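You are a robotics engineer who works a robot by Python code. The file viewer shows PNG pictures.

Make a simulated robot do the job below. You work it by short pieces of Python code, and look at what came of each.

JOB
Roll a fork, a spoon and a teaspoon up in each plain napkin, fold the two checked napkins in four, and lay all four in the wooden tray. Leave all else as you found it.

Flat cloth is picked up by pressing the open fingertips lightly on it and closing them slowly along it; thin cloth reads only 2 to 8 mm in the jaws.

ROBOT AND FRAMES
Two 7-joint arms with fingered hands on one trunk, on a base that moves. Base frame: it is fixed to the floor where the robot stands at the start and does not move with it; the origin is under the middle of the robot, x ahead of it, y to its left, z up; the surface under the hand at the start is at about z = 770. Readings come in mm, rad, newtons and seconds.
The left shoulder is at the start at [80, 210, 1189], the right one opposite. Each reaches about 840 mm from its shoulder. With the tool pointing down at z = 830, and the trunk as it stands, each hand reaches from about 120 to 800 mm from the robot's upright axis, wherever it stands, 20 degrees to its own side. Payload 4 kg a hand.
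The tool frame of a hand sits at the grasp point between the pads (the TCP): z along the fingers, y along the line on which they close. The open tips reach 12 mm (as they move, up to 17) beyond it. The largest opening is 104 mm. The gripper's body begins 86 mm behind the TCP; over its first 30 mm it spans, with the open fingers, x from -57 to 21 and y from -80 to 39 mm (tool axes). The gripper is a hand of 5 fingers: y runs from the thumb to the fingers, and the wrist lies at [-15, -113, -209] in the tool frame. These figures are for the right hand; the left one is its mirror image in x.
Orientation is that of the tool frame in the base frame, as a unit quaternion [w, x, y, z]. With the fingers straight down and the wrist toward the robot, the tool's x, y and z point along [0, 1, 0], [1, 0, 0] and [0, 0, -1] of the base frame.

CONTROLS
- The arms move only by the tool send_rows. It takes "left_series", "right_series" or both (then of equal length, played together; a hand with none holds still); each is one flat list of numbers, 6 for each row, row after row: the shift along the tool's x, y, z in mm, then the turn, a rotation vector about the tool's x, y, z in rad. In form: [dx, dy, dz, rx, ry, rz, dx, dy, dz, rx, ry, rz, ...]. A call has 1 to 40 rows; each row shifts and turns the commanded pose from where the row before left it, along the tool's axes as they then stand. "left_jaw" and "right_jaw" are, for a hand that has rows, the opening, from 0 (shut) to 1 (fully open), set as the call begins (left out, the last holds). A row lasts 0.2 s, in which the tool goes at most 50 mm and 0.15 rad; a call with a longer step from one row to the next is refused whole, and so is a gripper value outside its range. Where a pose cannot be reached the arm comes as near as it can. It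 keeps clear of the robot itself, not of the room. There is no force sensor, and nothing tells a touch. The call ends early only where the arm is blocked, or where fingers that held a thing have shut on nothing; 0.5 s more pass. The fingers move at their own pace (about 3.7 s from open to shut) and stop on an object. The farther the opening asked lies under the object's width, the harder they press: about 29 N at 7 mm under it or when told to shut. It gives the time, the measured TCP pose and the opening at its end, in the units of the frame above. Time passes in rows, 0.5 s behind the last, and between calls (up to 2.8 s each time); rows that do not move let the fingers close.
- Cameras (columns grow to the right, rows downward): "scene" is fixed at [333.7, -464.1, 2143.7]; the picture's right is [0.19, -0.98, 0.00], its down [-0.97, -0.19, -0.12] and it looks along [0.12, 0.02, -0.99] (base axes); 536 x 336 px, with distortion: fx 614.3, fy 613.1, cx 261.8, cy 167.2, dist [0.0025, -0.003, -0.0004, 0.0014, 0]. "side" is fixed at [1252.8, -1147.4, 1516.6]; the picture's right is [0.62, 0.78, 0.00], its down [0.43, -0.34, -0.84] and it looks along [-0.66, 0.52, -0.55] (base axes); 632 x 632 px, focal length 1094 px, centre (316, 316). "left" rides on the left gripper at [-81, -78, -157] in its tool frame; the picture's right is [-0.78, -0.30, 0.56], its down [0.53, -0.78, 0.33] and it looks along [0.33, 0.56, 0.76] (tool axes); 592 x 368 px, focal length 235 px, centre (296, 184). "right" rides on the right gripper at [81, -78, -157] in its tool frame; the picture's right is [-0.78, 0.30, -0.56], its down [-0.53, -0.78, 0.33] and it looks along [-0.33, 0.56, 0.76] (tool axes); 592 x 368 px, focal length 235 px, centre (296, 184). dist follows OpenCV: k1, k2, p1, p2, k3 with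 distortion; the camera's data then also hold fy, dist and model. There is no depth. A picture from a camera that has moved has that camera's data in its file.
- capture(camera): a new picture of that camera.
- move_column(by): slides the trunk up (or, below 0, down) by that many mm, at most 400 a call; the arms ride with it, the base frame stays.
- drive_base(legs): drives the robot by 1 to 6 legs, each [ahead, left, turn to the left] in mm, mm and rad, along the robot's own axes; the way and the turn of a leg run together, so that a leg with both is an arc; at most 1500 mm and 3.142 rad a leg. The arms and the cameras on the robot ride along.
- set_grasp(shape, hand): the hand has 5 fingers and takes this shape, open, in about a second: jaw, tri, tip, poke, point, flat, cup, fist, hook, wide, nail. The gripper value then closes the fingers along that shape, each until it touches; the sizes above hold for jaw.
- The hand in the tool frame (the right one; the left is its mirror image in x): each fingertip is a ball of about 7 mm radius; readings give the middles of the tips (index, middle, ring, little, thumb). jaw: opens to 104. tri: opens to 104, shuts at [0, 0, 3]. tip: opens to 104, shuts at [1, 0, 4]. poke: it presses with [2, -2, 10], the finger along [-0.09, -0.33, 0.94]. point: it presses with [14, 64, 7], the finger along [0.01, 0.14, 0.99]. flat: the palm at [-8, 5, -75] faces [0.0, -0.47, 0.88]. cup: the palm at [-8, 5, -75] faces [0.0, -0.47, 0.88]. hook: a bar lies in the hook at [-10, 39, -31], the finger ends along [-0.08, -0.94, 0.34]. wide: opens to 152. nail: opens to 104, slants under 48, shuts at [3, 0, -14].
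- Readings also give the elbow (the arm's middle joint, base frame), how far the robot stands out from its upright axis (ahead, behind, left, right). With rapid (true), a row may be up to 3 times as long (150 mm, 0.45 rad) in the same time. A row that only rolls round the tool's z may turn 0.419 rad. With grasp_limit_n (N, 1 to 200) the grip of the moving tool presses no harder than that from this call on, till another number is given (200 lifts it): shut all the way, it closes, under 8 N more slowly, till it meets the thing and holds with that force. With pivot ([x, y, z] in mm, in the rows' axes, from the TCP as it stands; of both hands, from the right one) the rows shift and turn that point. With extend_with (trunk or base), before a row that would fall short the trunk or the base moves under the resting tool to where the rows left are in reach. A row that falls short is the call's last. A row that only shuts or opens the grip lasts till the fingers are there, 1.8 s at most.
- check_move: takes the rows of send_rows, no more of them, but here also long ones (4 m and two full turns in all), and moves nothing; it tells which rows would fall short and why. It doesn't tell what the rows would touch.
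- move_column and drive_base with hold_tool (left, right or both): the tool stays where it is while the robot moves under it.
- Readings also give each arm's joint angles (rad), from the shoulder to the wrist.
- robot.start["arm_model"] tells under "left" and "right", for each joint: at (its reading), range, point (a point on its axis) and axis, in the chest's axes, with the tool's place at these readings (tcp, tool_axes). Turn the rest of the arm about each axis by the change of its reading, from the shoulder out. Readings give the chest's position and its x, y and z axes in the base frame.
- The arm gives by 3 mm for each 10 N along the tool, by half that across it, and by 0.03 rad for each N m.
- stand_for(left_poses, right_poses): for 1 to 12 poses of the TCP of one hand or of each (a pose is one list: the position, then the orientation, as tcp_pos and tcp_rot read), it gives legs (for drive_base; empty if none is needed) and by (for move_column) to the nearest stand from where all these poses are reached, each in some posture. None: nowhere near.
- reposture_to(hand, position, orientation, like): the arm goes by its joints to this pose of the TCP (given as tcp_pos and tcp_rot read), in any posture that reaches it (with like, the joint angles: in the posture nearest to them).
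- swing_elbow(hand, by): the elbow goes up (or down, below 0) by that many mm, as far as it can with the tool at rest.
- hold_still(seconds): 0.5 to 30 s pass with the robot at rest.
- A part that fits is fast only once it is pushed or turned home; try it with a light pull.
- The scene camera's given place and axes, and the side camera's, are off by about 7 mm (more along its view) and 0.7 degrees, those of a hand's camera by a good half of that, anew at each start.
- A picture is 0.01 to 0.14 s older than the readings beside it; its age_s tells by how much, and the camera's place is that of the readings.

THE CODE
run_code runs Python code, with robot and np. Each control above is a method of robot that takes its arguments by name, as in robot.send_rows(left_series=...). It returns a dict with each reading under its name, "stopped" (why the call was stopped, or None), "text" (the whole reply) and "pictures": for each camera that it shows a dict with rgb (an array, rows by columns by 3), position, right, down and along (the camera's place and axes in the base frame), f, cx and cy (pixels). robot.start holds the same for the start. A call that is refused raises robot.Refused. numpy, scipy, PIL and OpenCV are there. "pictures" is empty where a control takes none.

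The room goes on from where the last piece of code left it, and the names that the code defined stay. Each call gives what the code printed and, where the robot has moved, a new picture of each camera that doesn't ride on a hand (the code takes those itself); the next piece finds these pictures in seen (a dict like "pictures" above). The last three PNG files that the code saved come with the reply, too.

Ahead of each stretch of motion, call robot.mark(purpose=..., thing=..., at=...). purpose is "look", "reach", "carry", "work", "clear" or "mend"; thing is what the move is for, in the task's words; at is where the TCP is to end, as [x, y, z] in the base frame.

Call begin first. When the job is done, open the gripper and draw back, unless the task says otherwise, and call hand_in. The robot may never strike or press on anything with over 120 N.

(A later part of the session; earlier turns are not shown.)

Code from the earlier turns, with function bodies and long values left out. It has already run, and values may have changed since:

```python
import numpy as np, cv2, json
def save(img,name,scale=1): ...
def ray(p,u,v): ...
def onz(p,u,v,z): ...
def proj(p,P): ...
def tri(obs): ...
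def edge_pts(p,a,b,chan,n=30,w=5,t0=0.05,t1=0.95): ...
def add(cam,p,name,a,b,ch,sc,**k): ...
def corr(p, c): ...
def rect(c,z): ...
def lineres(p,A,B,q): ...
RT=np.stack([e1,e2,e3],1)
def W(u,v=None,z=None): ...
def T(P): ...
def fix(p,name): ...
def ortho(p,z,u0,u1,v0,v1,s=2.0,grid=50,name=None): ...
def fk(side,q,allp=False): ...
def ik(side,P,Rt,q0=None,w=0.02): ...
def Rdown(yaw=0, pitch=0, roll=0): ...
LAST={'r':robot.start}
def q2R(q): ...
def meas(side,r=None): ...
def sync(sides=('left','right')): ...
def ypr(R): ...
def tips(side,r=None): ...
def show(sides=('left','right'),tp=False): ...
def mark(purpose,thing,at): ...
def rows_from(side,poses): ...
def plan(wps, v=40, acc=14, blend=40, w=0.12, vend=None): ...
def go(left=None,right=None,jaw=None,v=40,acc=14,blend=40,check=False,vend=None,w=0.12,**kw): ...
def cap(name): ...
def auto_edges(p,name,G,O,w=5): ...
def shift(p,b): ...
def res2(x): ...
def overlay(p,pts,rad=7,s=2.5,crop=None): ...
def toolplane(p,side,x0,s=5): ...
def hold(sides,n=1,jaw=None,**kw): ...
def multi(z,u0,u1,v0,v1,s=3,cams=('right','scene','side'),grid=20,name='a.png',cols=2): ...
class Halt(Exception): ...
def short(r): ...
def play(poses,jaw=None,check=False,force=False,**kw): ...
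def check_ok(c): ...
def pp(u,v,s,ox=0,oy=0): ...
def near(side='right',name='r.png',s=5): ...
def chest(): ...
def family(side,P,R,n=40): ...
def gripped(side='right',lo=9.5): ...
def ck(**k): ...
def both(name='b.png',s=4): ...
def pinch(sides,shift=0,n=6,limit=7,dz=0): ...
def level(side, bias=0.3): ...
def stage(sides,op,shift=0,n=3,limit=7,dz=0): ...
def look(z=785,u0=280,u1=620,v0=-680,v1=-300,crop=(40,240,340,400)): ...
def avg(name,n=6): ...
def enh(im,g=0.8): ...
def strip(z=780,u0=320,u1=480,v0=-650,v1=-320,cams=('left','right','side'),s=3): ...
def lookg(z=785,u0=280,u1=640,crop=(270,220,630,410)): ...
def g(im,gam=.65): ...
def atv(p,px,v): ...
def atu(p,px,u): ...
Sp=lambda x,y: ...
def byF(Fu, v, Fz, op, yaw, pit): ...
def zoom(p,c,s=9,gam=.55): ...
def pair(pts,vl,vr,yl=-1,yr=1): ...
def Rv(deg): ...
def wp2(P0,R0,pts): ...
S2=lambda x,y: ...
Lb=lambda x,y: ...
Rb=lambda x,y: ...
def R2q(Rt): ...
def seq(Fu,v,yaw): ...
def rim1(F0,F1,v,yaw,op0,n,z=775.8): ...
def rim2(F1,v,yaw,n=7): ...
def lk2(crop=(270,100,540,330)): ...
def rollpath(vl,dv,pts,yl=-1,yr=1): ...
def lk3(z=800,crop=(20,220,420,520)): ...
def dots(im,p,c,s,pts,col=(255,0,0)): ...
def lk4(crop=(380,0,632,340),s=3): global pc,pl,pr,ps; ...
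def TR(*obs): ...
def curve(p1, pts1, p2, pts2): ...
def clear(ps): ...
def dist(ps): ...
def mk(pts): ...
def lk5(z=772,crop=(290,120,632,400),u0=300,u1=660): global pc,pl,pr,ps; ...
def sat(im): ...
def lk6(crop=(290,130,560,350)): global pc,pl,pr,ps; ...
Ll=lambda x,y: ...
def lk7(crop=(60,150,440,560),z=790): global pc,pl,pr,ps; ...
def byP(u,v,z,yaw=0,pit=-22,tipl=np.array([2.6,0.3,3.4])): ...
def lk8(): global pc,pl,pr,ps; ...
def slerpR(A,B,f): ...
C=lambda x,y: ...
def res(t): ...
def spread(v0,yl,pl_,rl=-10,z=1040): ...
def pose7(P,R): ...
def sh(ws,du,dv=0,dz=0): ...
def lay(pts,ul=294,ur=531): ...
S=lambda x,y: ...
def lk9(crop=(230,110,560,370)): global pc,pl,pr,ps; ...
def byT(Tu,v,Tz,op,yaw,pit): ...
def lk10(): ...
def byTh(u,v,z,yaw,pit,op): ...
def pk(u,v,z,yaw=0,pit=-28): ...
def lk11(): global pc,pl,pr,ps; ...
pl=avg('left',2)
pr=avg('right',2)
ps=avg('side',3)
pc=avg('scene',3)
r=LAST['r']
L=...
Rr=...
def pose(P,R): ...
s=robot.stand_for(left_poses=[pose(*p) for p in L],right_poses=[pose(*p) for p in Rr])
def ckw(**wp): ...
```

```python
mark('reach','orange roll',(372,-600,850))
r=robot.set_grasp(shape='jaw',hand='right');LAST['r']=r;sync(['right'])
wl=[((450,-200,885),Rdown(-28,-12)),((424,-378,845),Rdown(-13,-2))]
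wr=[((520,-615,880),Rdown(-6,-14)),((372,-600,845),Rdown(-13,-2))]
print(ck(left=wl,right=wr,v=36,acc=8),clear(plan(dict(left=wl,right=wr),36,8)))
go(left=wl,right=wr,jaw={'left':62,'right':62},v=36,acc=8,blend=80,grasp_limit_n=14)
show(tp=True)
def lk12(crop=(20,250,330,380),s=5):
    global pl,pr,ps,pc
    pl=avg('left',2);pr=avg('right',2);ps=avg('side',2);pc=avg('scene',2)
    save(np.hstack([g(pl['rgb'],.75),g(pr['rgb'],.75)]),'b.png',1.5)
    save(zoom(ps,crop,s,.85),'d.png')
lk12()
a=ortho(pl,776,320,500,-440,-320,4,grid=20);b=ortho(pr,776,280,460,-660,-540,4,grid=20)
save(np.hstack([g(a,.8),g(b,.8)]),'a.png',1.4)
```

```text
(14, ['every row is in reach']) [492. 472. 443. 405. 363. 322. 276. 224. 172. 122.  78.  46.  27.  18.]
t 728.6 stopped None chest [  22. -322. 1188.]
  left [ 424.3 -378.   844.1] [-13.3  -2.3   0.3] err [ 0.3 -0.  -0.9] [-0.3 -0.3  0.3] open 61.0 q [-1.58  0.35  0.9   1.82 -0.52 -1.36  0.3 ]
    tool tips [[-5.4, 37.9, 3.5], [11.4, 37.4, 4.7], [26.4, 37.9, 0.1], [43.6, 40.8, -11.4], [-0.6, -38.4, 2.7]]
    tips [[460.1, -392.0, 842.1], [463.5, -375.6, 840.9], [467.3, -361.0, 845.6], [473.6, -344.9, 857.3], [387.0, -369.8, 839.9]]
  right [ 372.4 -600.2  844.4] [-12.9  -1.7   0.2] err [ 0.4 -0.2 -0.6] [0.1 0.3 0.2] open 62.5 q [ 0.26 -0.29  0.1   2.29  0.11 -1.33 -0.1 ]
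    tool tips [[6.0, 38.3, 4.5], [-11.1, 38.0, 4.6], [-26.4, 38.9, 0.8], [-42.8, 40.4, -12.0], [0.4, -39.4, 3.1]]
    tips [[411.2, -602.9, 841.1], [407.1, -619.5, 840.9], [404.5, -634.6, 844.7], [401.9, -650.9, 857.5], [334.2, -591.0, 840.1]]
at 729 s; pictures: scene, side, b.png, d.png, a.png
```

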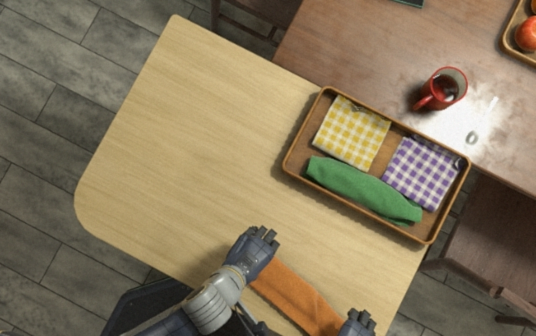

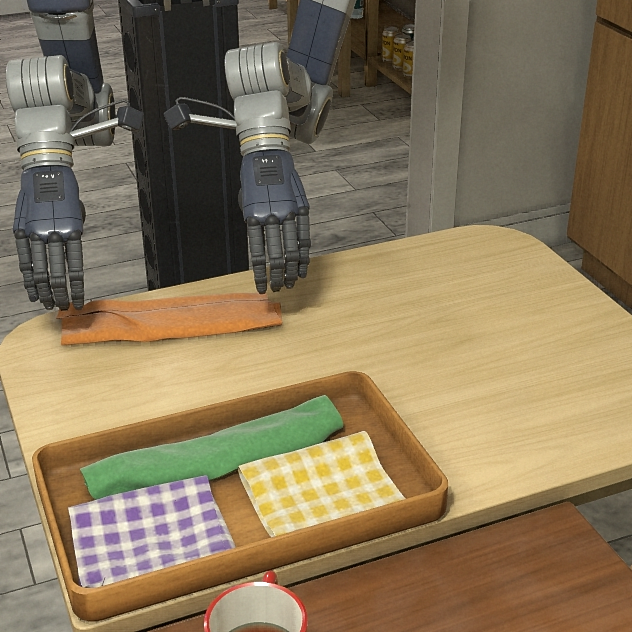

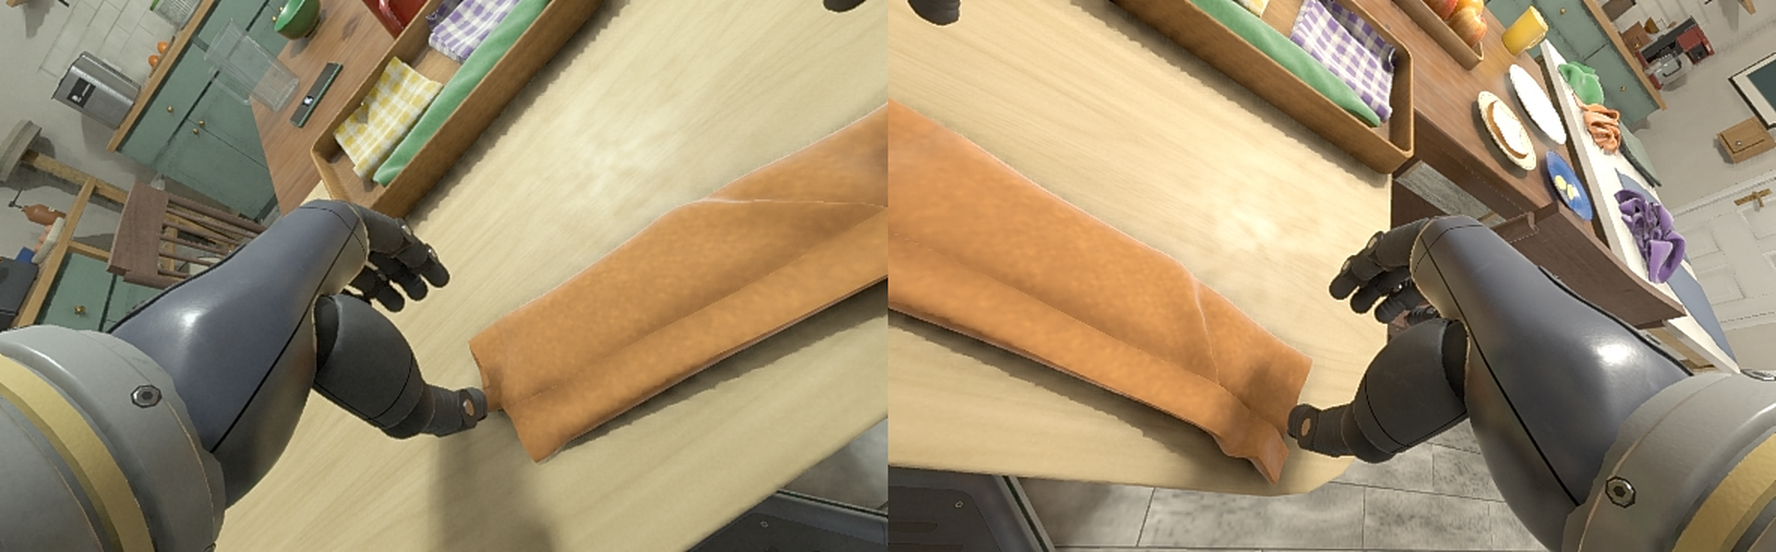

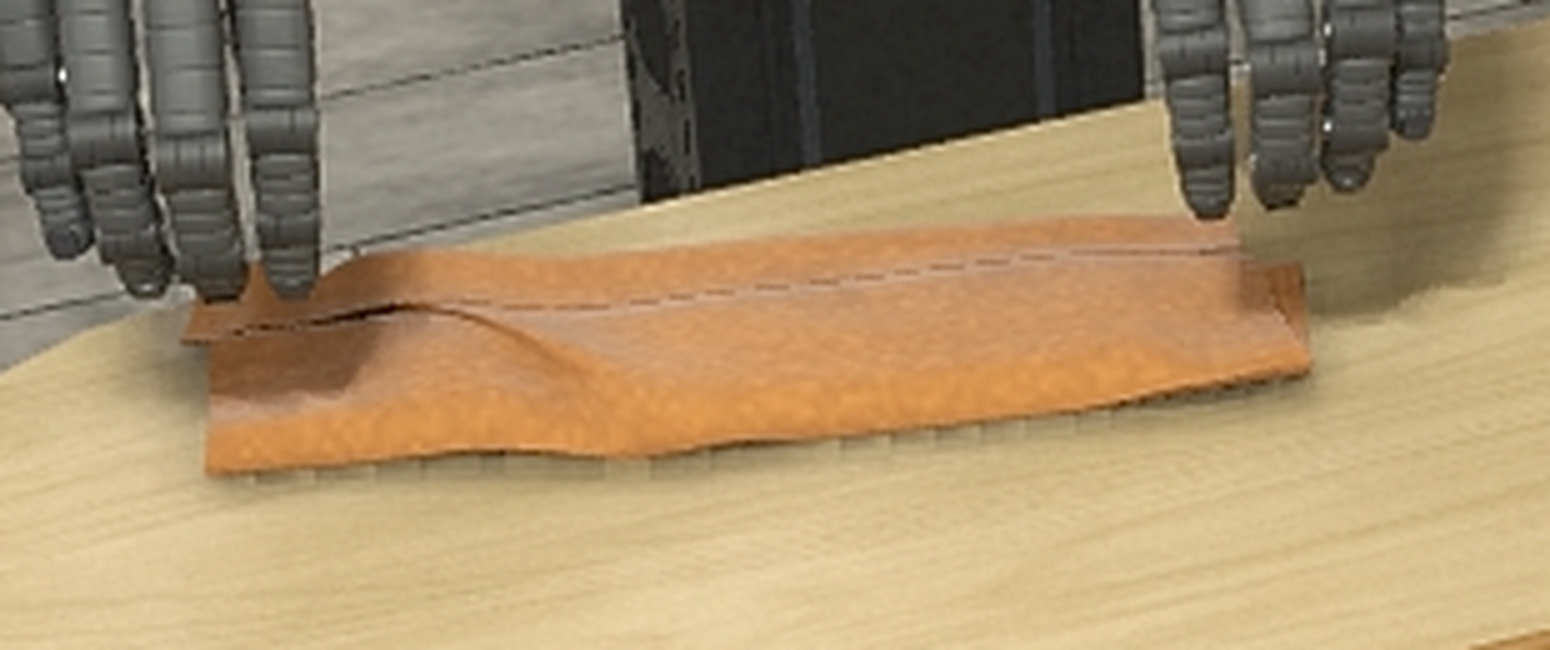

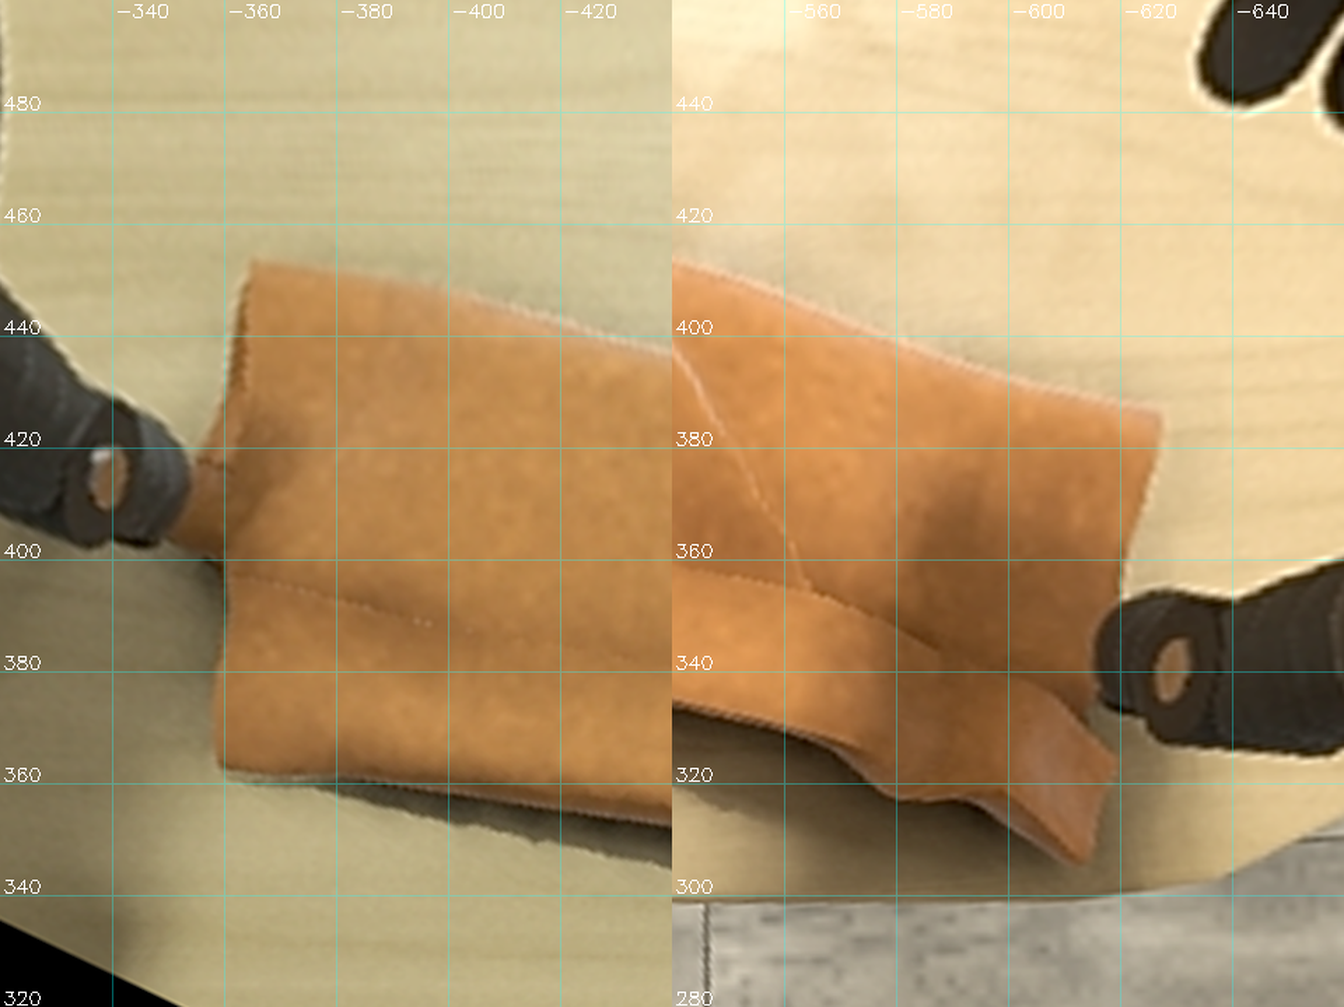

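```python
mark('reach','orange roll',(370,-599,783))
go(left=[((423,-380,783.2),Rdown(-13,-0.8))],right=[((370,-599,783),Rdown(-13,-0.8))],v=16,acc=5,vend=3)
show(tp=True)
lk12()
save(np.hstack([zoom(pl,(200,120,420,300),4,.75),zoom(pr,(172,120,392,300),4,.75)]),'a.png')
```

```text
t 730.4 stopped None chest [  22. -321. 1189.]
  left [ 423.3 -379.7  783.2] [-12.9  -1.    0.2] err [0.3 0.3 0. ] [ 0.1 -0.2  0.2] open 61.0 q [-1.56  0.23  0.85  1.68 -0.46 -1.23  0.45]
    tool tips [[-5.4, 37.9, 3.5], [11.4, 37.4, 4.7], [26.4, 37.9, 0.1], [43.6, 40.8, -11.4], [-0.6, -38.4, 2.7]]
    tips [[459.1, -393.4, 780.4], [462.3, -376.9, 779.2], [466.1, -362.4, 783.9], [472.5, -346.3, 795.5], [385.8, -371.8, 779.8]]
  right [ 370.2 -598.6  783.4] [-12.8  -0.8   0.3] err [0.2 0.4 0.4] [0.2 0.  0.3] open 62.5 q [ 0.25 -0.38  0.09  2.13  0.11 -1.09 -0.11]
    tool tips [[6.0, 38.3, 4.5], [-11.1, 38.0, 4.6], [-26.4, 38.9, 0.8], [-42.8, 40.4, -12.0], [0.4, -39.4, 3.1]]
    tips [[408.9, -601.2, 779.5], [404.9, -617.9, 779.3], [402.3, -633.0, 783.0], [399.9, -649.3, 795.8], [331.9, -589.5, 779.7]]
at 730 s; pictures: scene, side, b.png, d.png, a.png
```

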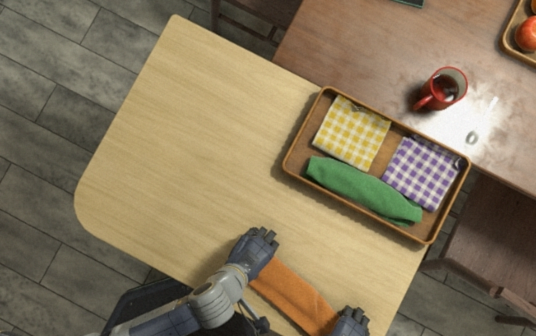

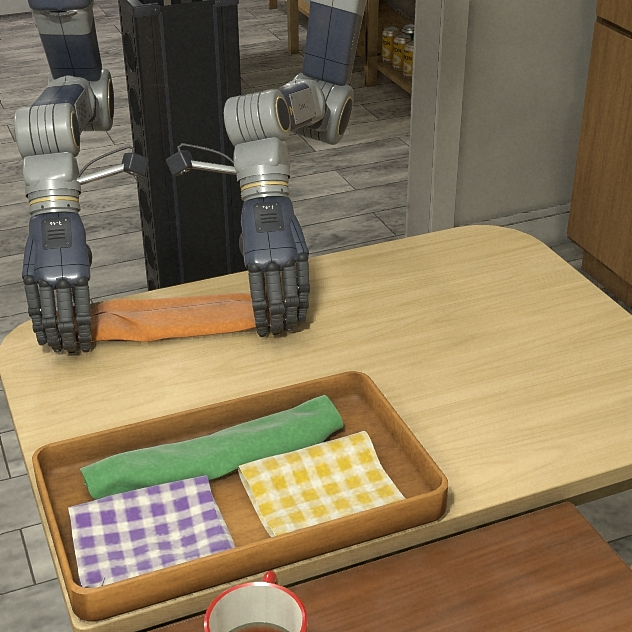

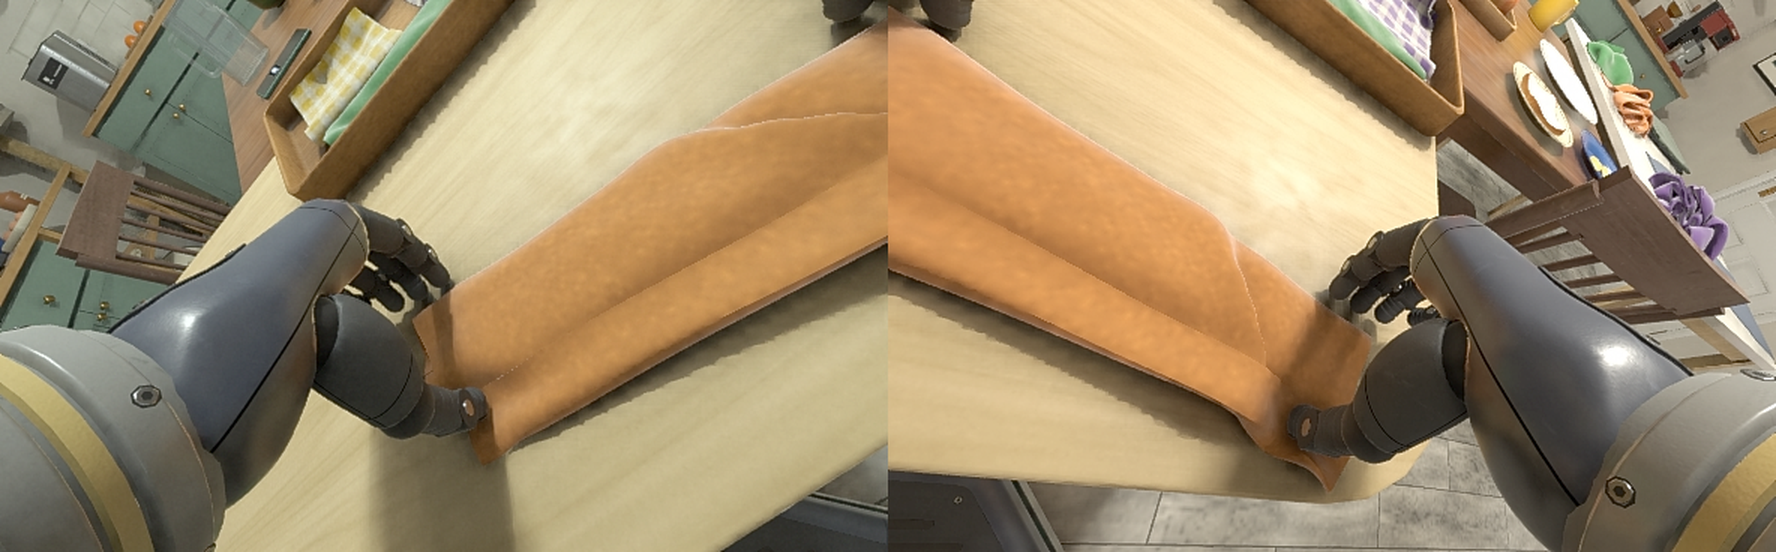

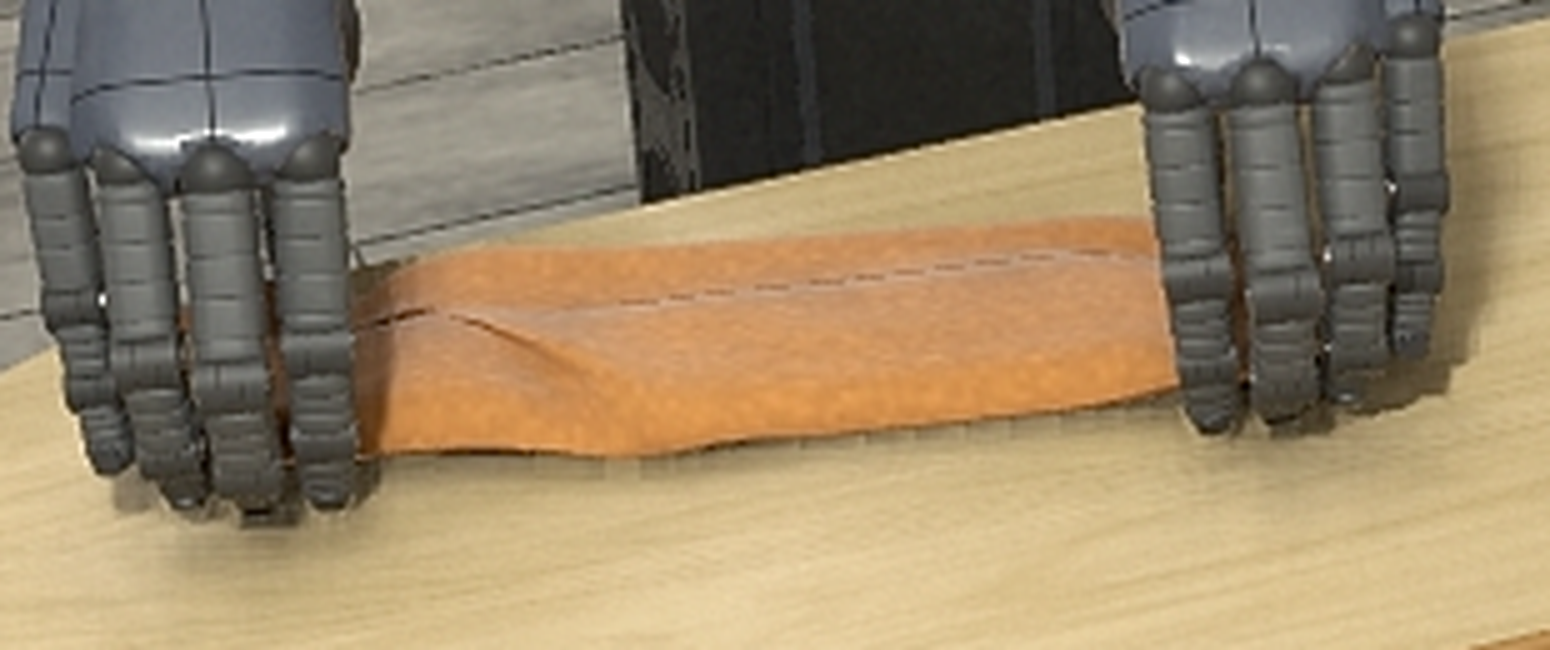

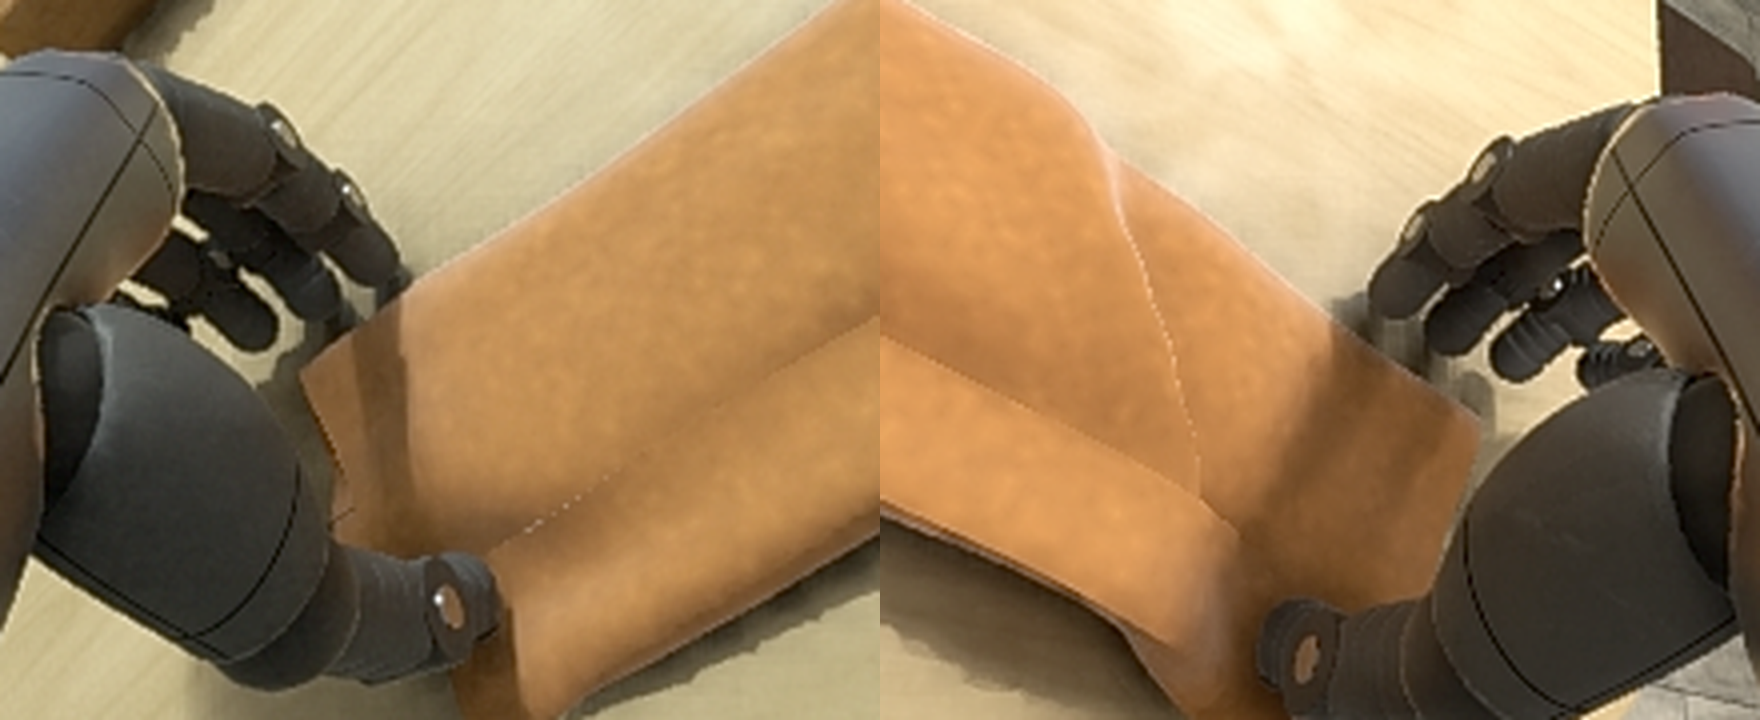

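```python
mark('reach','orange roll',(370,-599,782.5))
pL=(np.array([423,-380,782.7]),Rdown(-13,-0.8));pR=(np.array([370,-599,782.3]),Rdown(-13,-0.8))
try:
    play({'left':[pL]*12,'right':[pR]*12},jaw={'left':0,'right':0},grasp_limit_n=14)
except Halt: pass
show(tp=True)
lk12()
save(np.hstack([zoom(pl,(200,120,420,300),4,.75),zoom(pr,(172,120,392,300),4,.75)]),'a.png')
```

```text
t 735.5 stopped None chest [  21. -321. 1189.]
  left [ 423.  -380.4  783.5] [-12.9  -1.1   0. ] err [-0.  -0.4  0.8] [ 0.1 -0.3  0. ] open 0.0 q [-1.56  0.23  0.85  1.68 -0.46 -1.23  0.45]
    tool tips [[-5.7, 2.2, 3.6], [10.4, 3.4, 3.8], [26.7, -0.5, 1.0], [42.5, 1.8, -12.5], [0.8, -12.6, 3.0]]
    tips [[423.9, -386.5, 779.9], [428.7, -371.1, 779.8], [428.4, -354.3, 782.5], [433.9, -339.3, 796.1], [410.9, -376.9, 780.3]]
  right [ 370.9 -597.8  784.4] [-12.7  -1.    0.3] err [0.9 1.2 2.1] [ 0.3 -0.2  0.3] open 0.0 q [ 0.25 -0.38  0.09  2.13  0.11 -1.09 -0.11]
    tool tips [[4.4, 2.8, 4.3], [-12.3, 1.7, 4.7], [-26.5, -0.6, -1.0], [-42.3, 2.7, -11.8], [-1.0, -13.8, 3.8]]
    tips [[374.7, -594.1, 780.2], [369.9, -610.2, 779.7], [364.5, -623.5, 785.2], [364.0, -639.7, 796.0], [357.3, -595.7, 780.4]]
at 736 s; pictures: scene, side, b.png, d.png, a.png
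```

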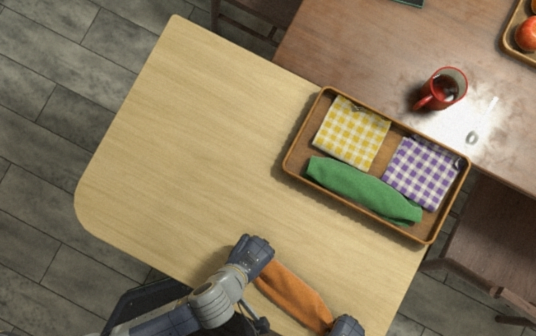

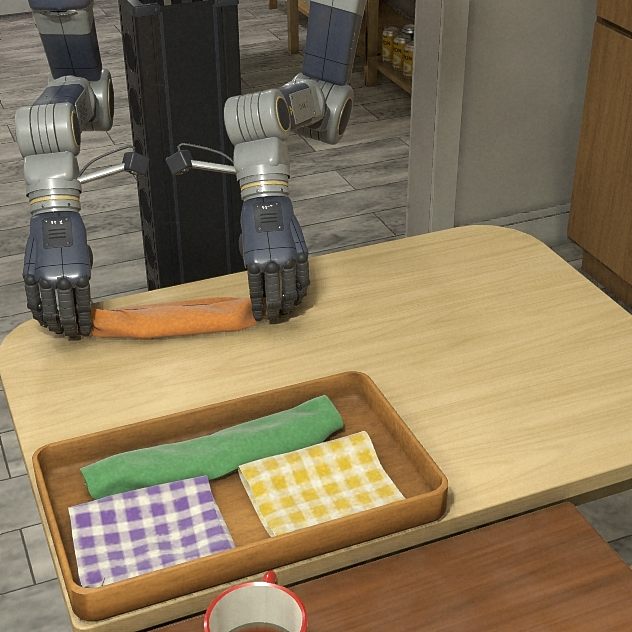

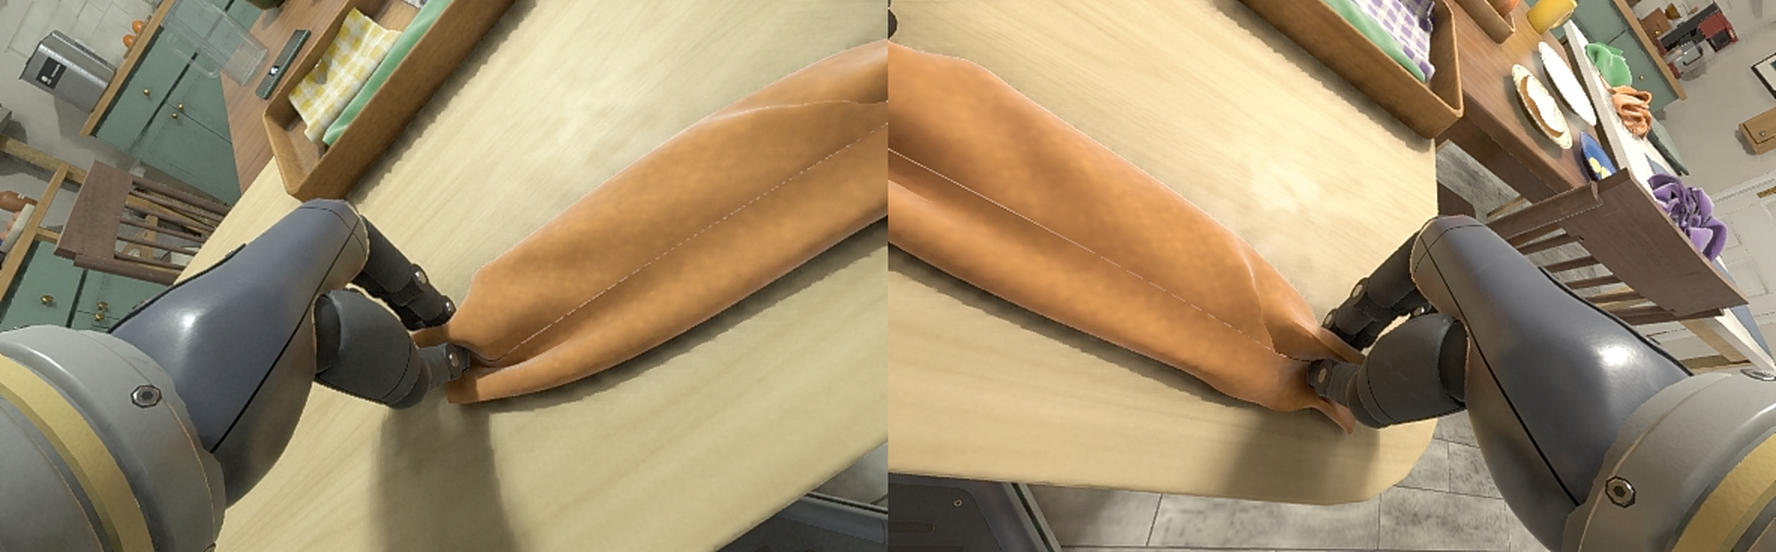

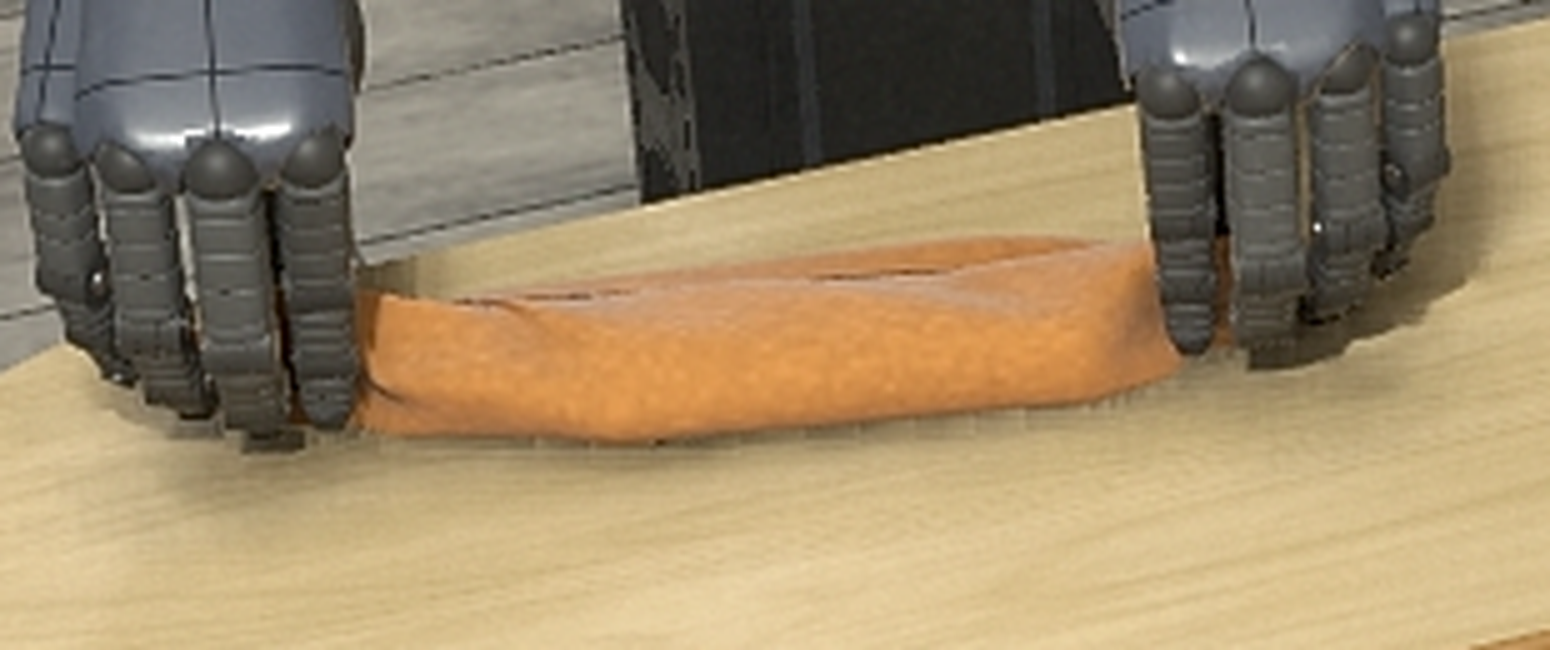

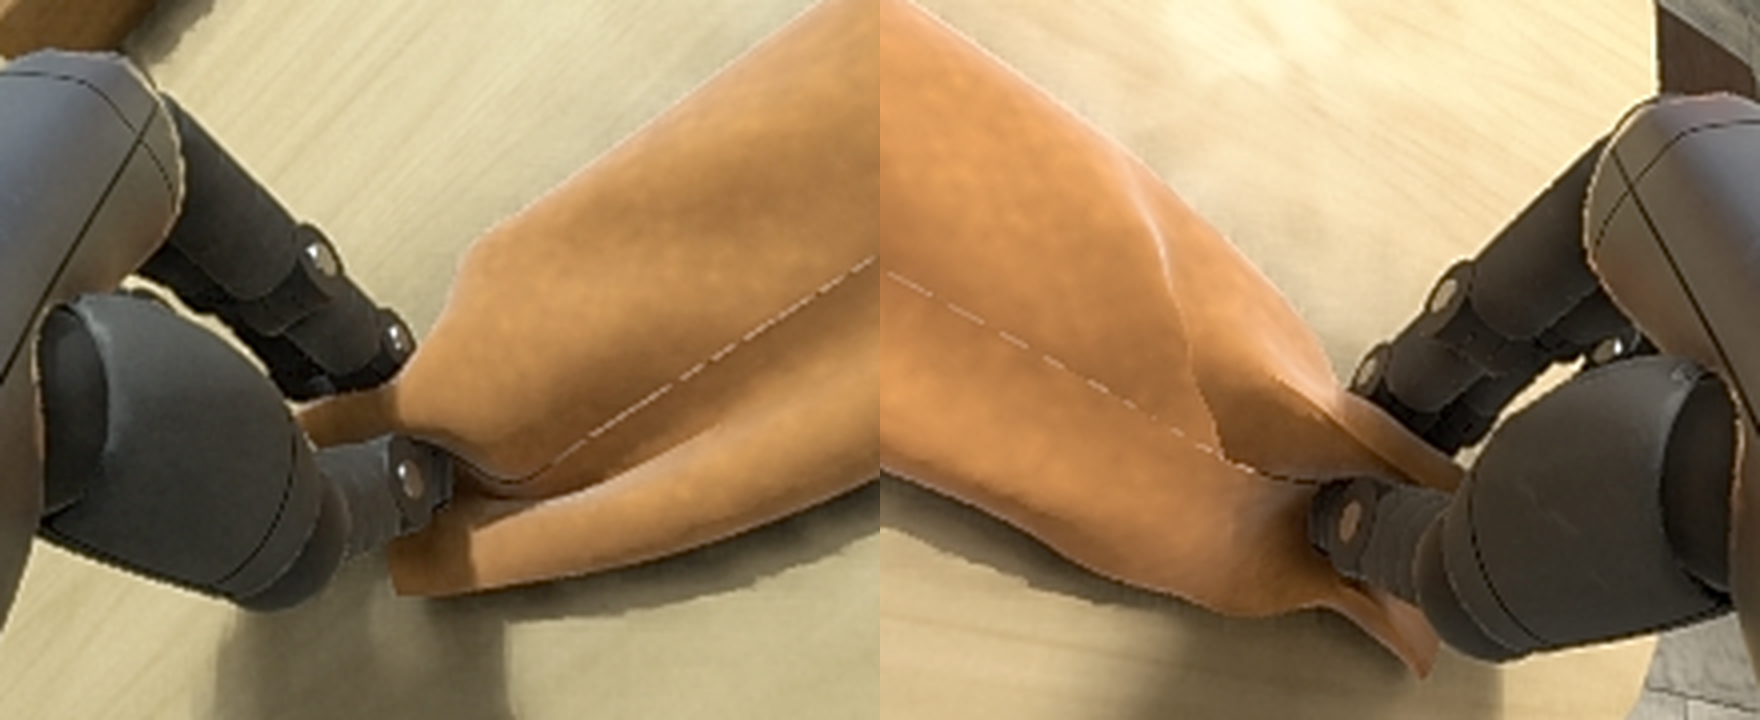

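```python
mark('carry','orange roll',(378,-600,818))
try:
    go(left=[((424,-380,795),Rdown(-13,-1)),((430,-381,818),Rdown(-12,-4))],right=[((371,-599,795),Rdown(-13,-1)),((380,-601,818),Rdown(-12,-4))],v=9,acc=3)
except Halt: pass
show(tp=True)
lk12((20,230,330,380))
save(np.hstack([zoom(pl,(230,40,592,330),2,.75),zoom(pr,(0,40,362,330),2,.75)]),'a.png',1.25)
```

```text
t 737.2 stopped None chest [  22. -322. 1189.]
  left [ 430.6 -381.1  816.8] [-12.   -3.9   0.2] err [ 0.6 -0.1 -1.2] [0.  0.1 0.2] open 0.0 q [-1.54  0.27  0.83  1.75 -0.51 -1.27  0.43]
    tool tips [[-5.7, 2.2, 3.6], [10.4, 3.4, 3.8], [26.7, -0.5, 1.0], [42.5, 1.8, -12.5], [0.8, -12.6, 3.0]]
    tips [[431.8, -387.2, 813.3], [436.3, -371.7, 813.3], [435.7, -354.9, 815.9], [440.3, -339.8, 829.6], [418.6, -377.8, 813.0]]
  right [ 380.4 -600.9  817.3] [-11.8  -3.8   0.1] err [ 0.4  0.1 -0.7] [0.2 0.2 0.1] open 0.0 q [ 0.25 -0.35  0.1   2.21  0.13 -1.15 -0.13]
    tool tips [[4.4, 2.8, 4.3], [-12.3, 1.7, 4.7], [-26.5, -0.6, -1.0], [-42.3, 2.7, -11.8], [-1.0, -13.8, 3.8]]
    tips [[384.3, -597.2, 813.2], [379.9, -613.3, 812.7], [374.4, -626.7, 818.2], [373.7, -642.7, 829.2], [367.0, -599.1, 812.6]]
at 739 s; pictures: scene, side, b.png, d.png, a.png
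```

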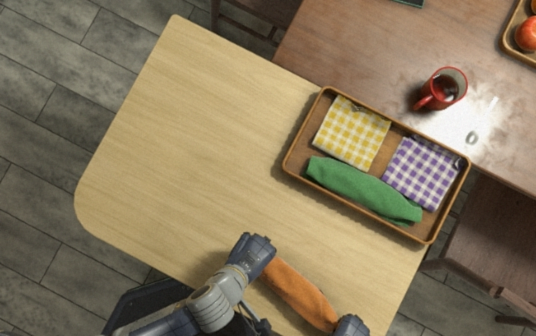

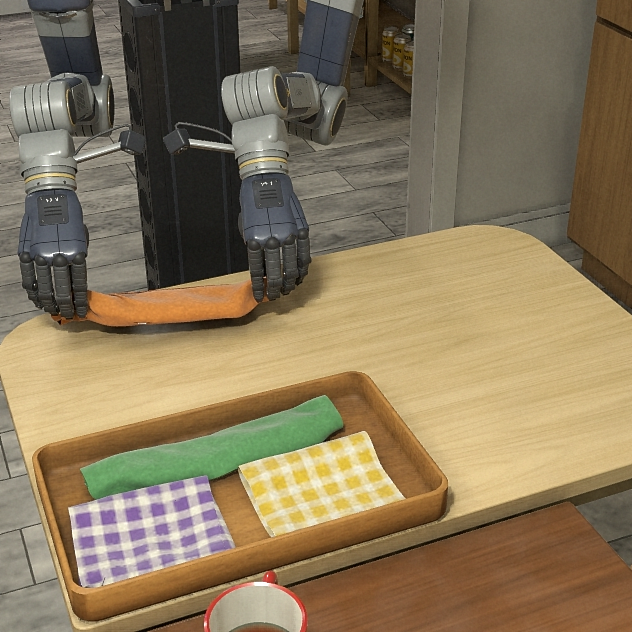

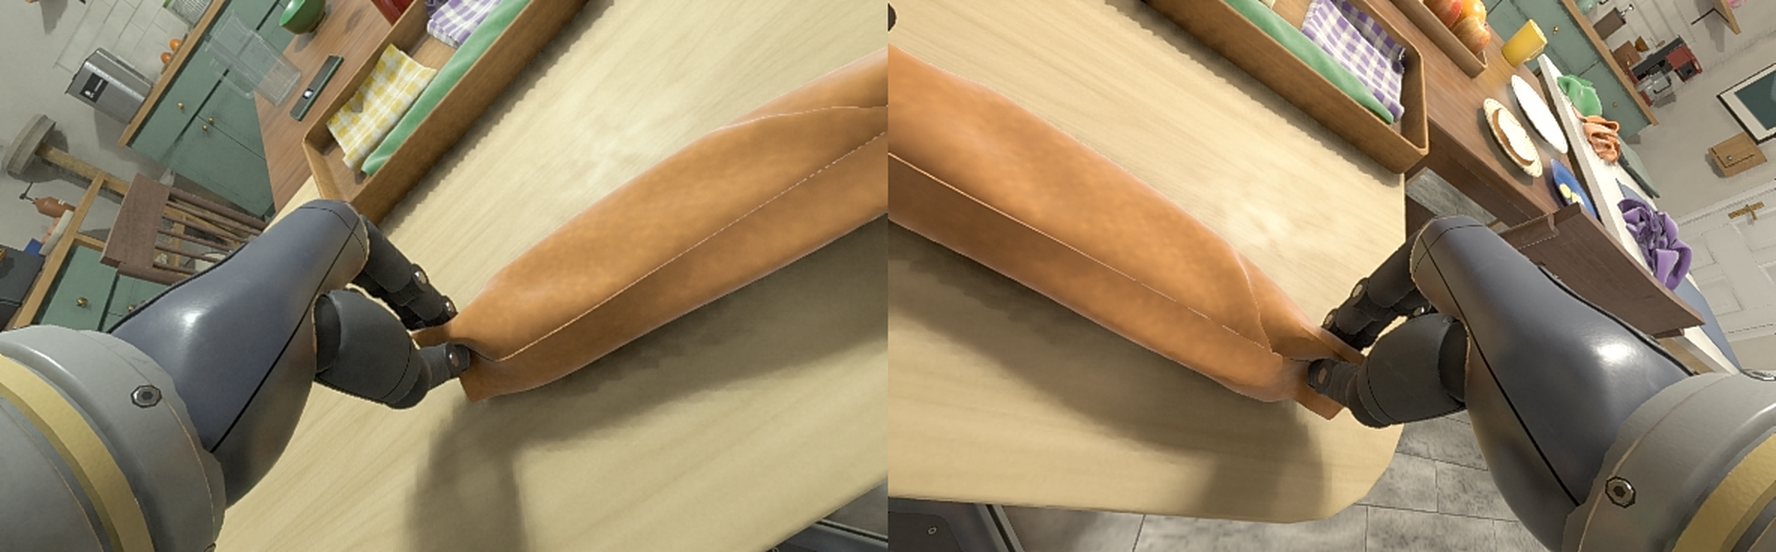

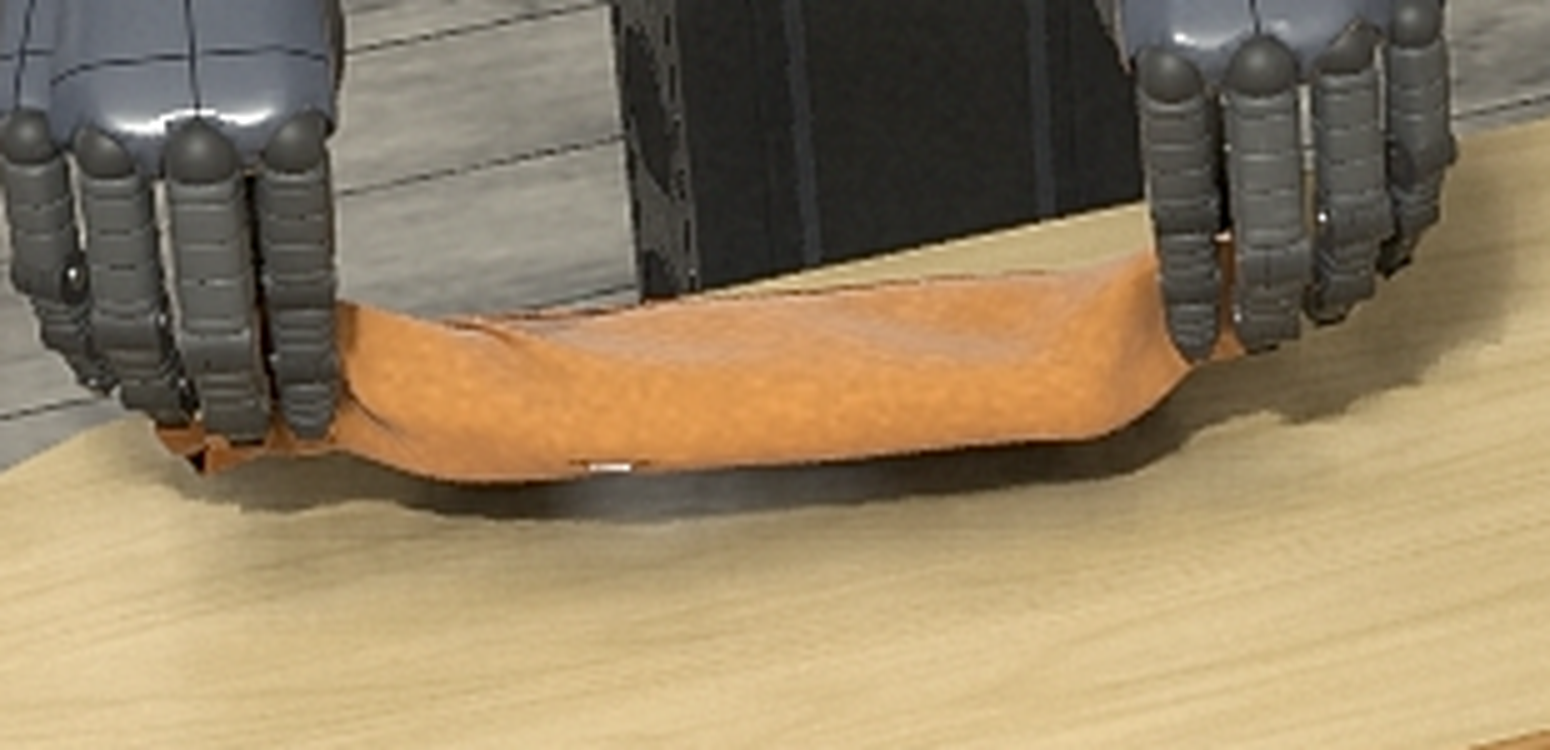

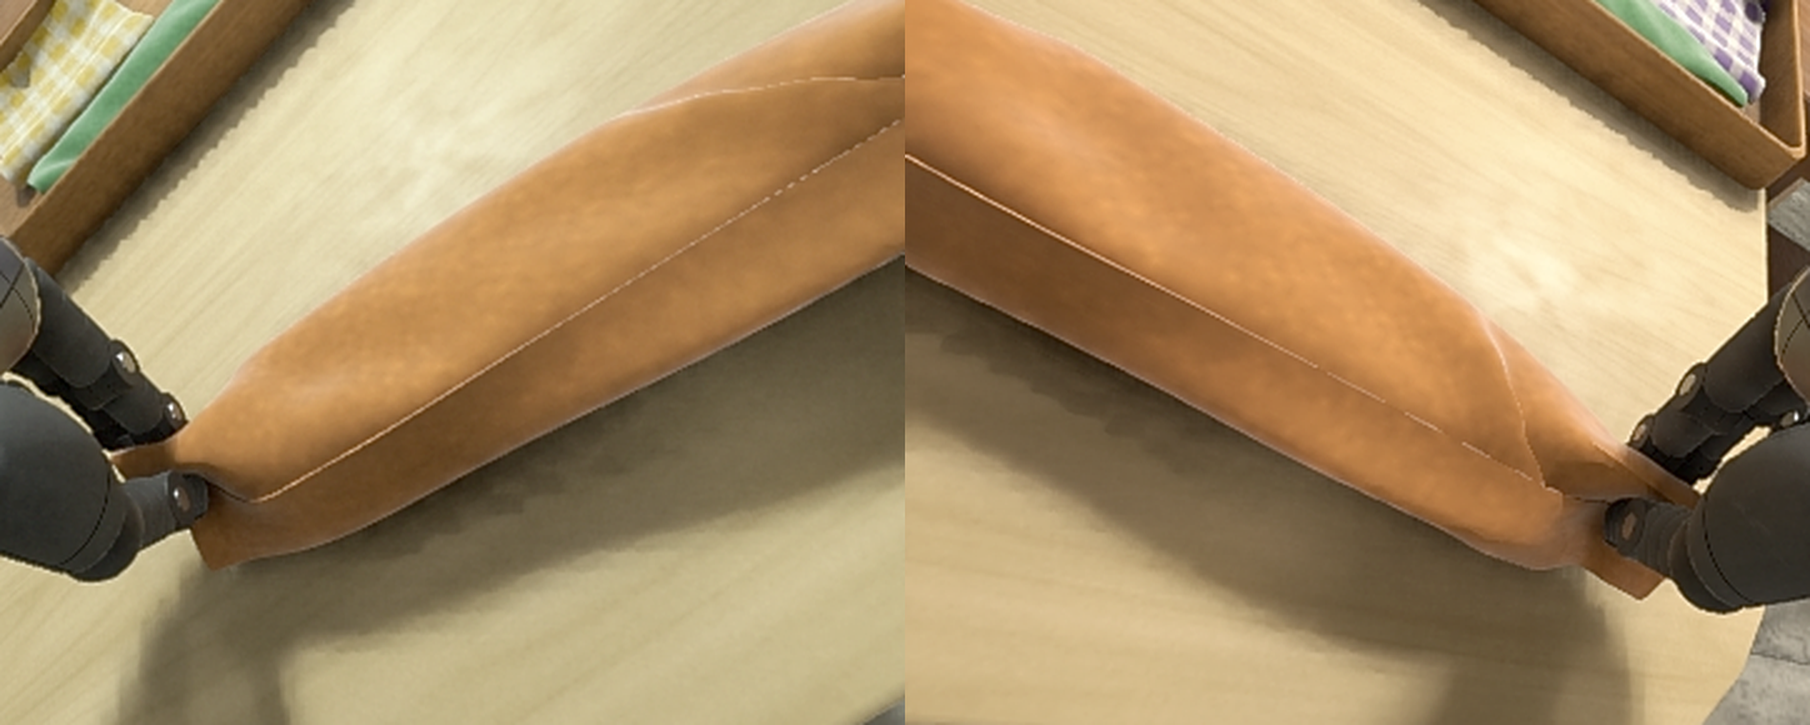

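```python
ps=avg('side',5)
save(zoom(ps,(100,290,200,340),14,.85),'d.png')
# lower outline of the tail loop, seen by both hand cameras
A=[(230+x/2.5,40+y/2.5) for x,y in ((215,570),(330,543),(450,480),(600,405),(750,330),(900,255))]
B=[((x-905)/2.5,40+y/2.5) for x,y in ((905,265),(1050,335),(1200,405),(1350,485),(1480,550),(1540,570))]
print(curve(pl,A,pr,B))
A=[(230+x/2.5,40+y/2.5) for x,y in ((255,500),(330,460),(450,388),(600,300),(750,212),(900,122))]
B=[((x-905)/2.5,40+y/2.5) for x,y in ((905,155),(1050,228),(1200,305),(1350,385),(1480,455),(1545,490))]
print(curve(pl,A,pr,B))
for px in ((142,323),(112,326),(190,321),(230,318)):
    print([T(onz(ps,*px,z)).round(0).tolist() for z in (785,792,800)])
```

```text
   [ 296.4 -471.7 1035.6] [2.2, 2.2]
   [ 292.9 -462.4 1058.9] [0.6, 0.6]
   [ 363.6 -442.   839.7] [0.4, 0.4]
   [ 346.8 -461.6  881.8] [0.0, 0.0]
   [ 352.9 -495.7  839.4] [0.0, 0.0]
   [ 344.7 -505.   859.7] [0.0, 0.0]
None
   [ 273.  -472.3 1071.6] [0.6, 0.6]
   [ 426.8 -413.5  745.8] [0.4, 0.4]
   [ 372.3 -454.   853.7] [0.3, 0.3]
   [ 362.7 -477.7  865.9] [0.1, 0.1]
   [ 344.6 -475.7  907.6] [0.1, 0.1]
   [ 340.5 -481.2  915. ] [0.1, 0.1]
None
[[396.0, -527.0, 785.0], [407.0, -529.0, 792.0], [419.0, -532.0, 800.0]]
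[[389.0, -563.0, 785.0], [400.0, -565.0, 792.0], [412.0, -567.0, 800.0]]
[[415.0, -471.0, 785.0], [425.0, -474.0, 792.0], [437.0, -477.0, 800.0]]
[[427.0, -424.0, 785.0], [438.0, -427.0, 792.0], [450.0, -430.0, 800.0]]
at 739 s; pictures: d.png
```

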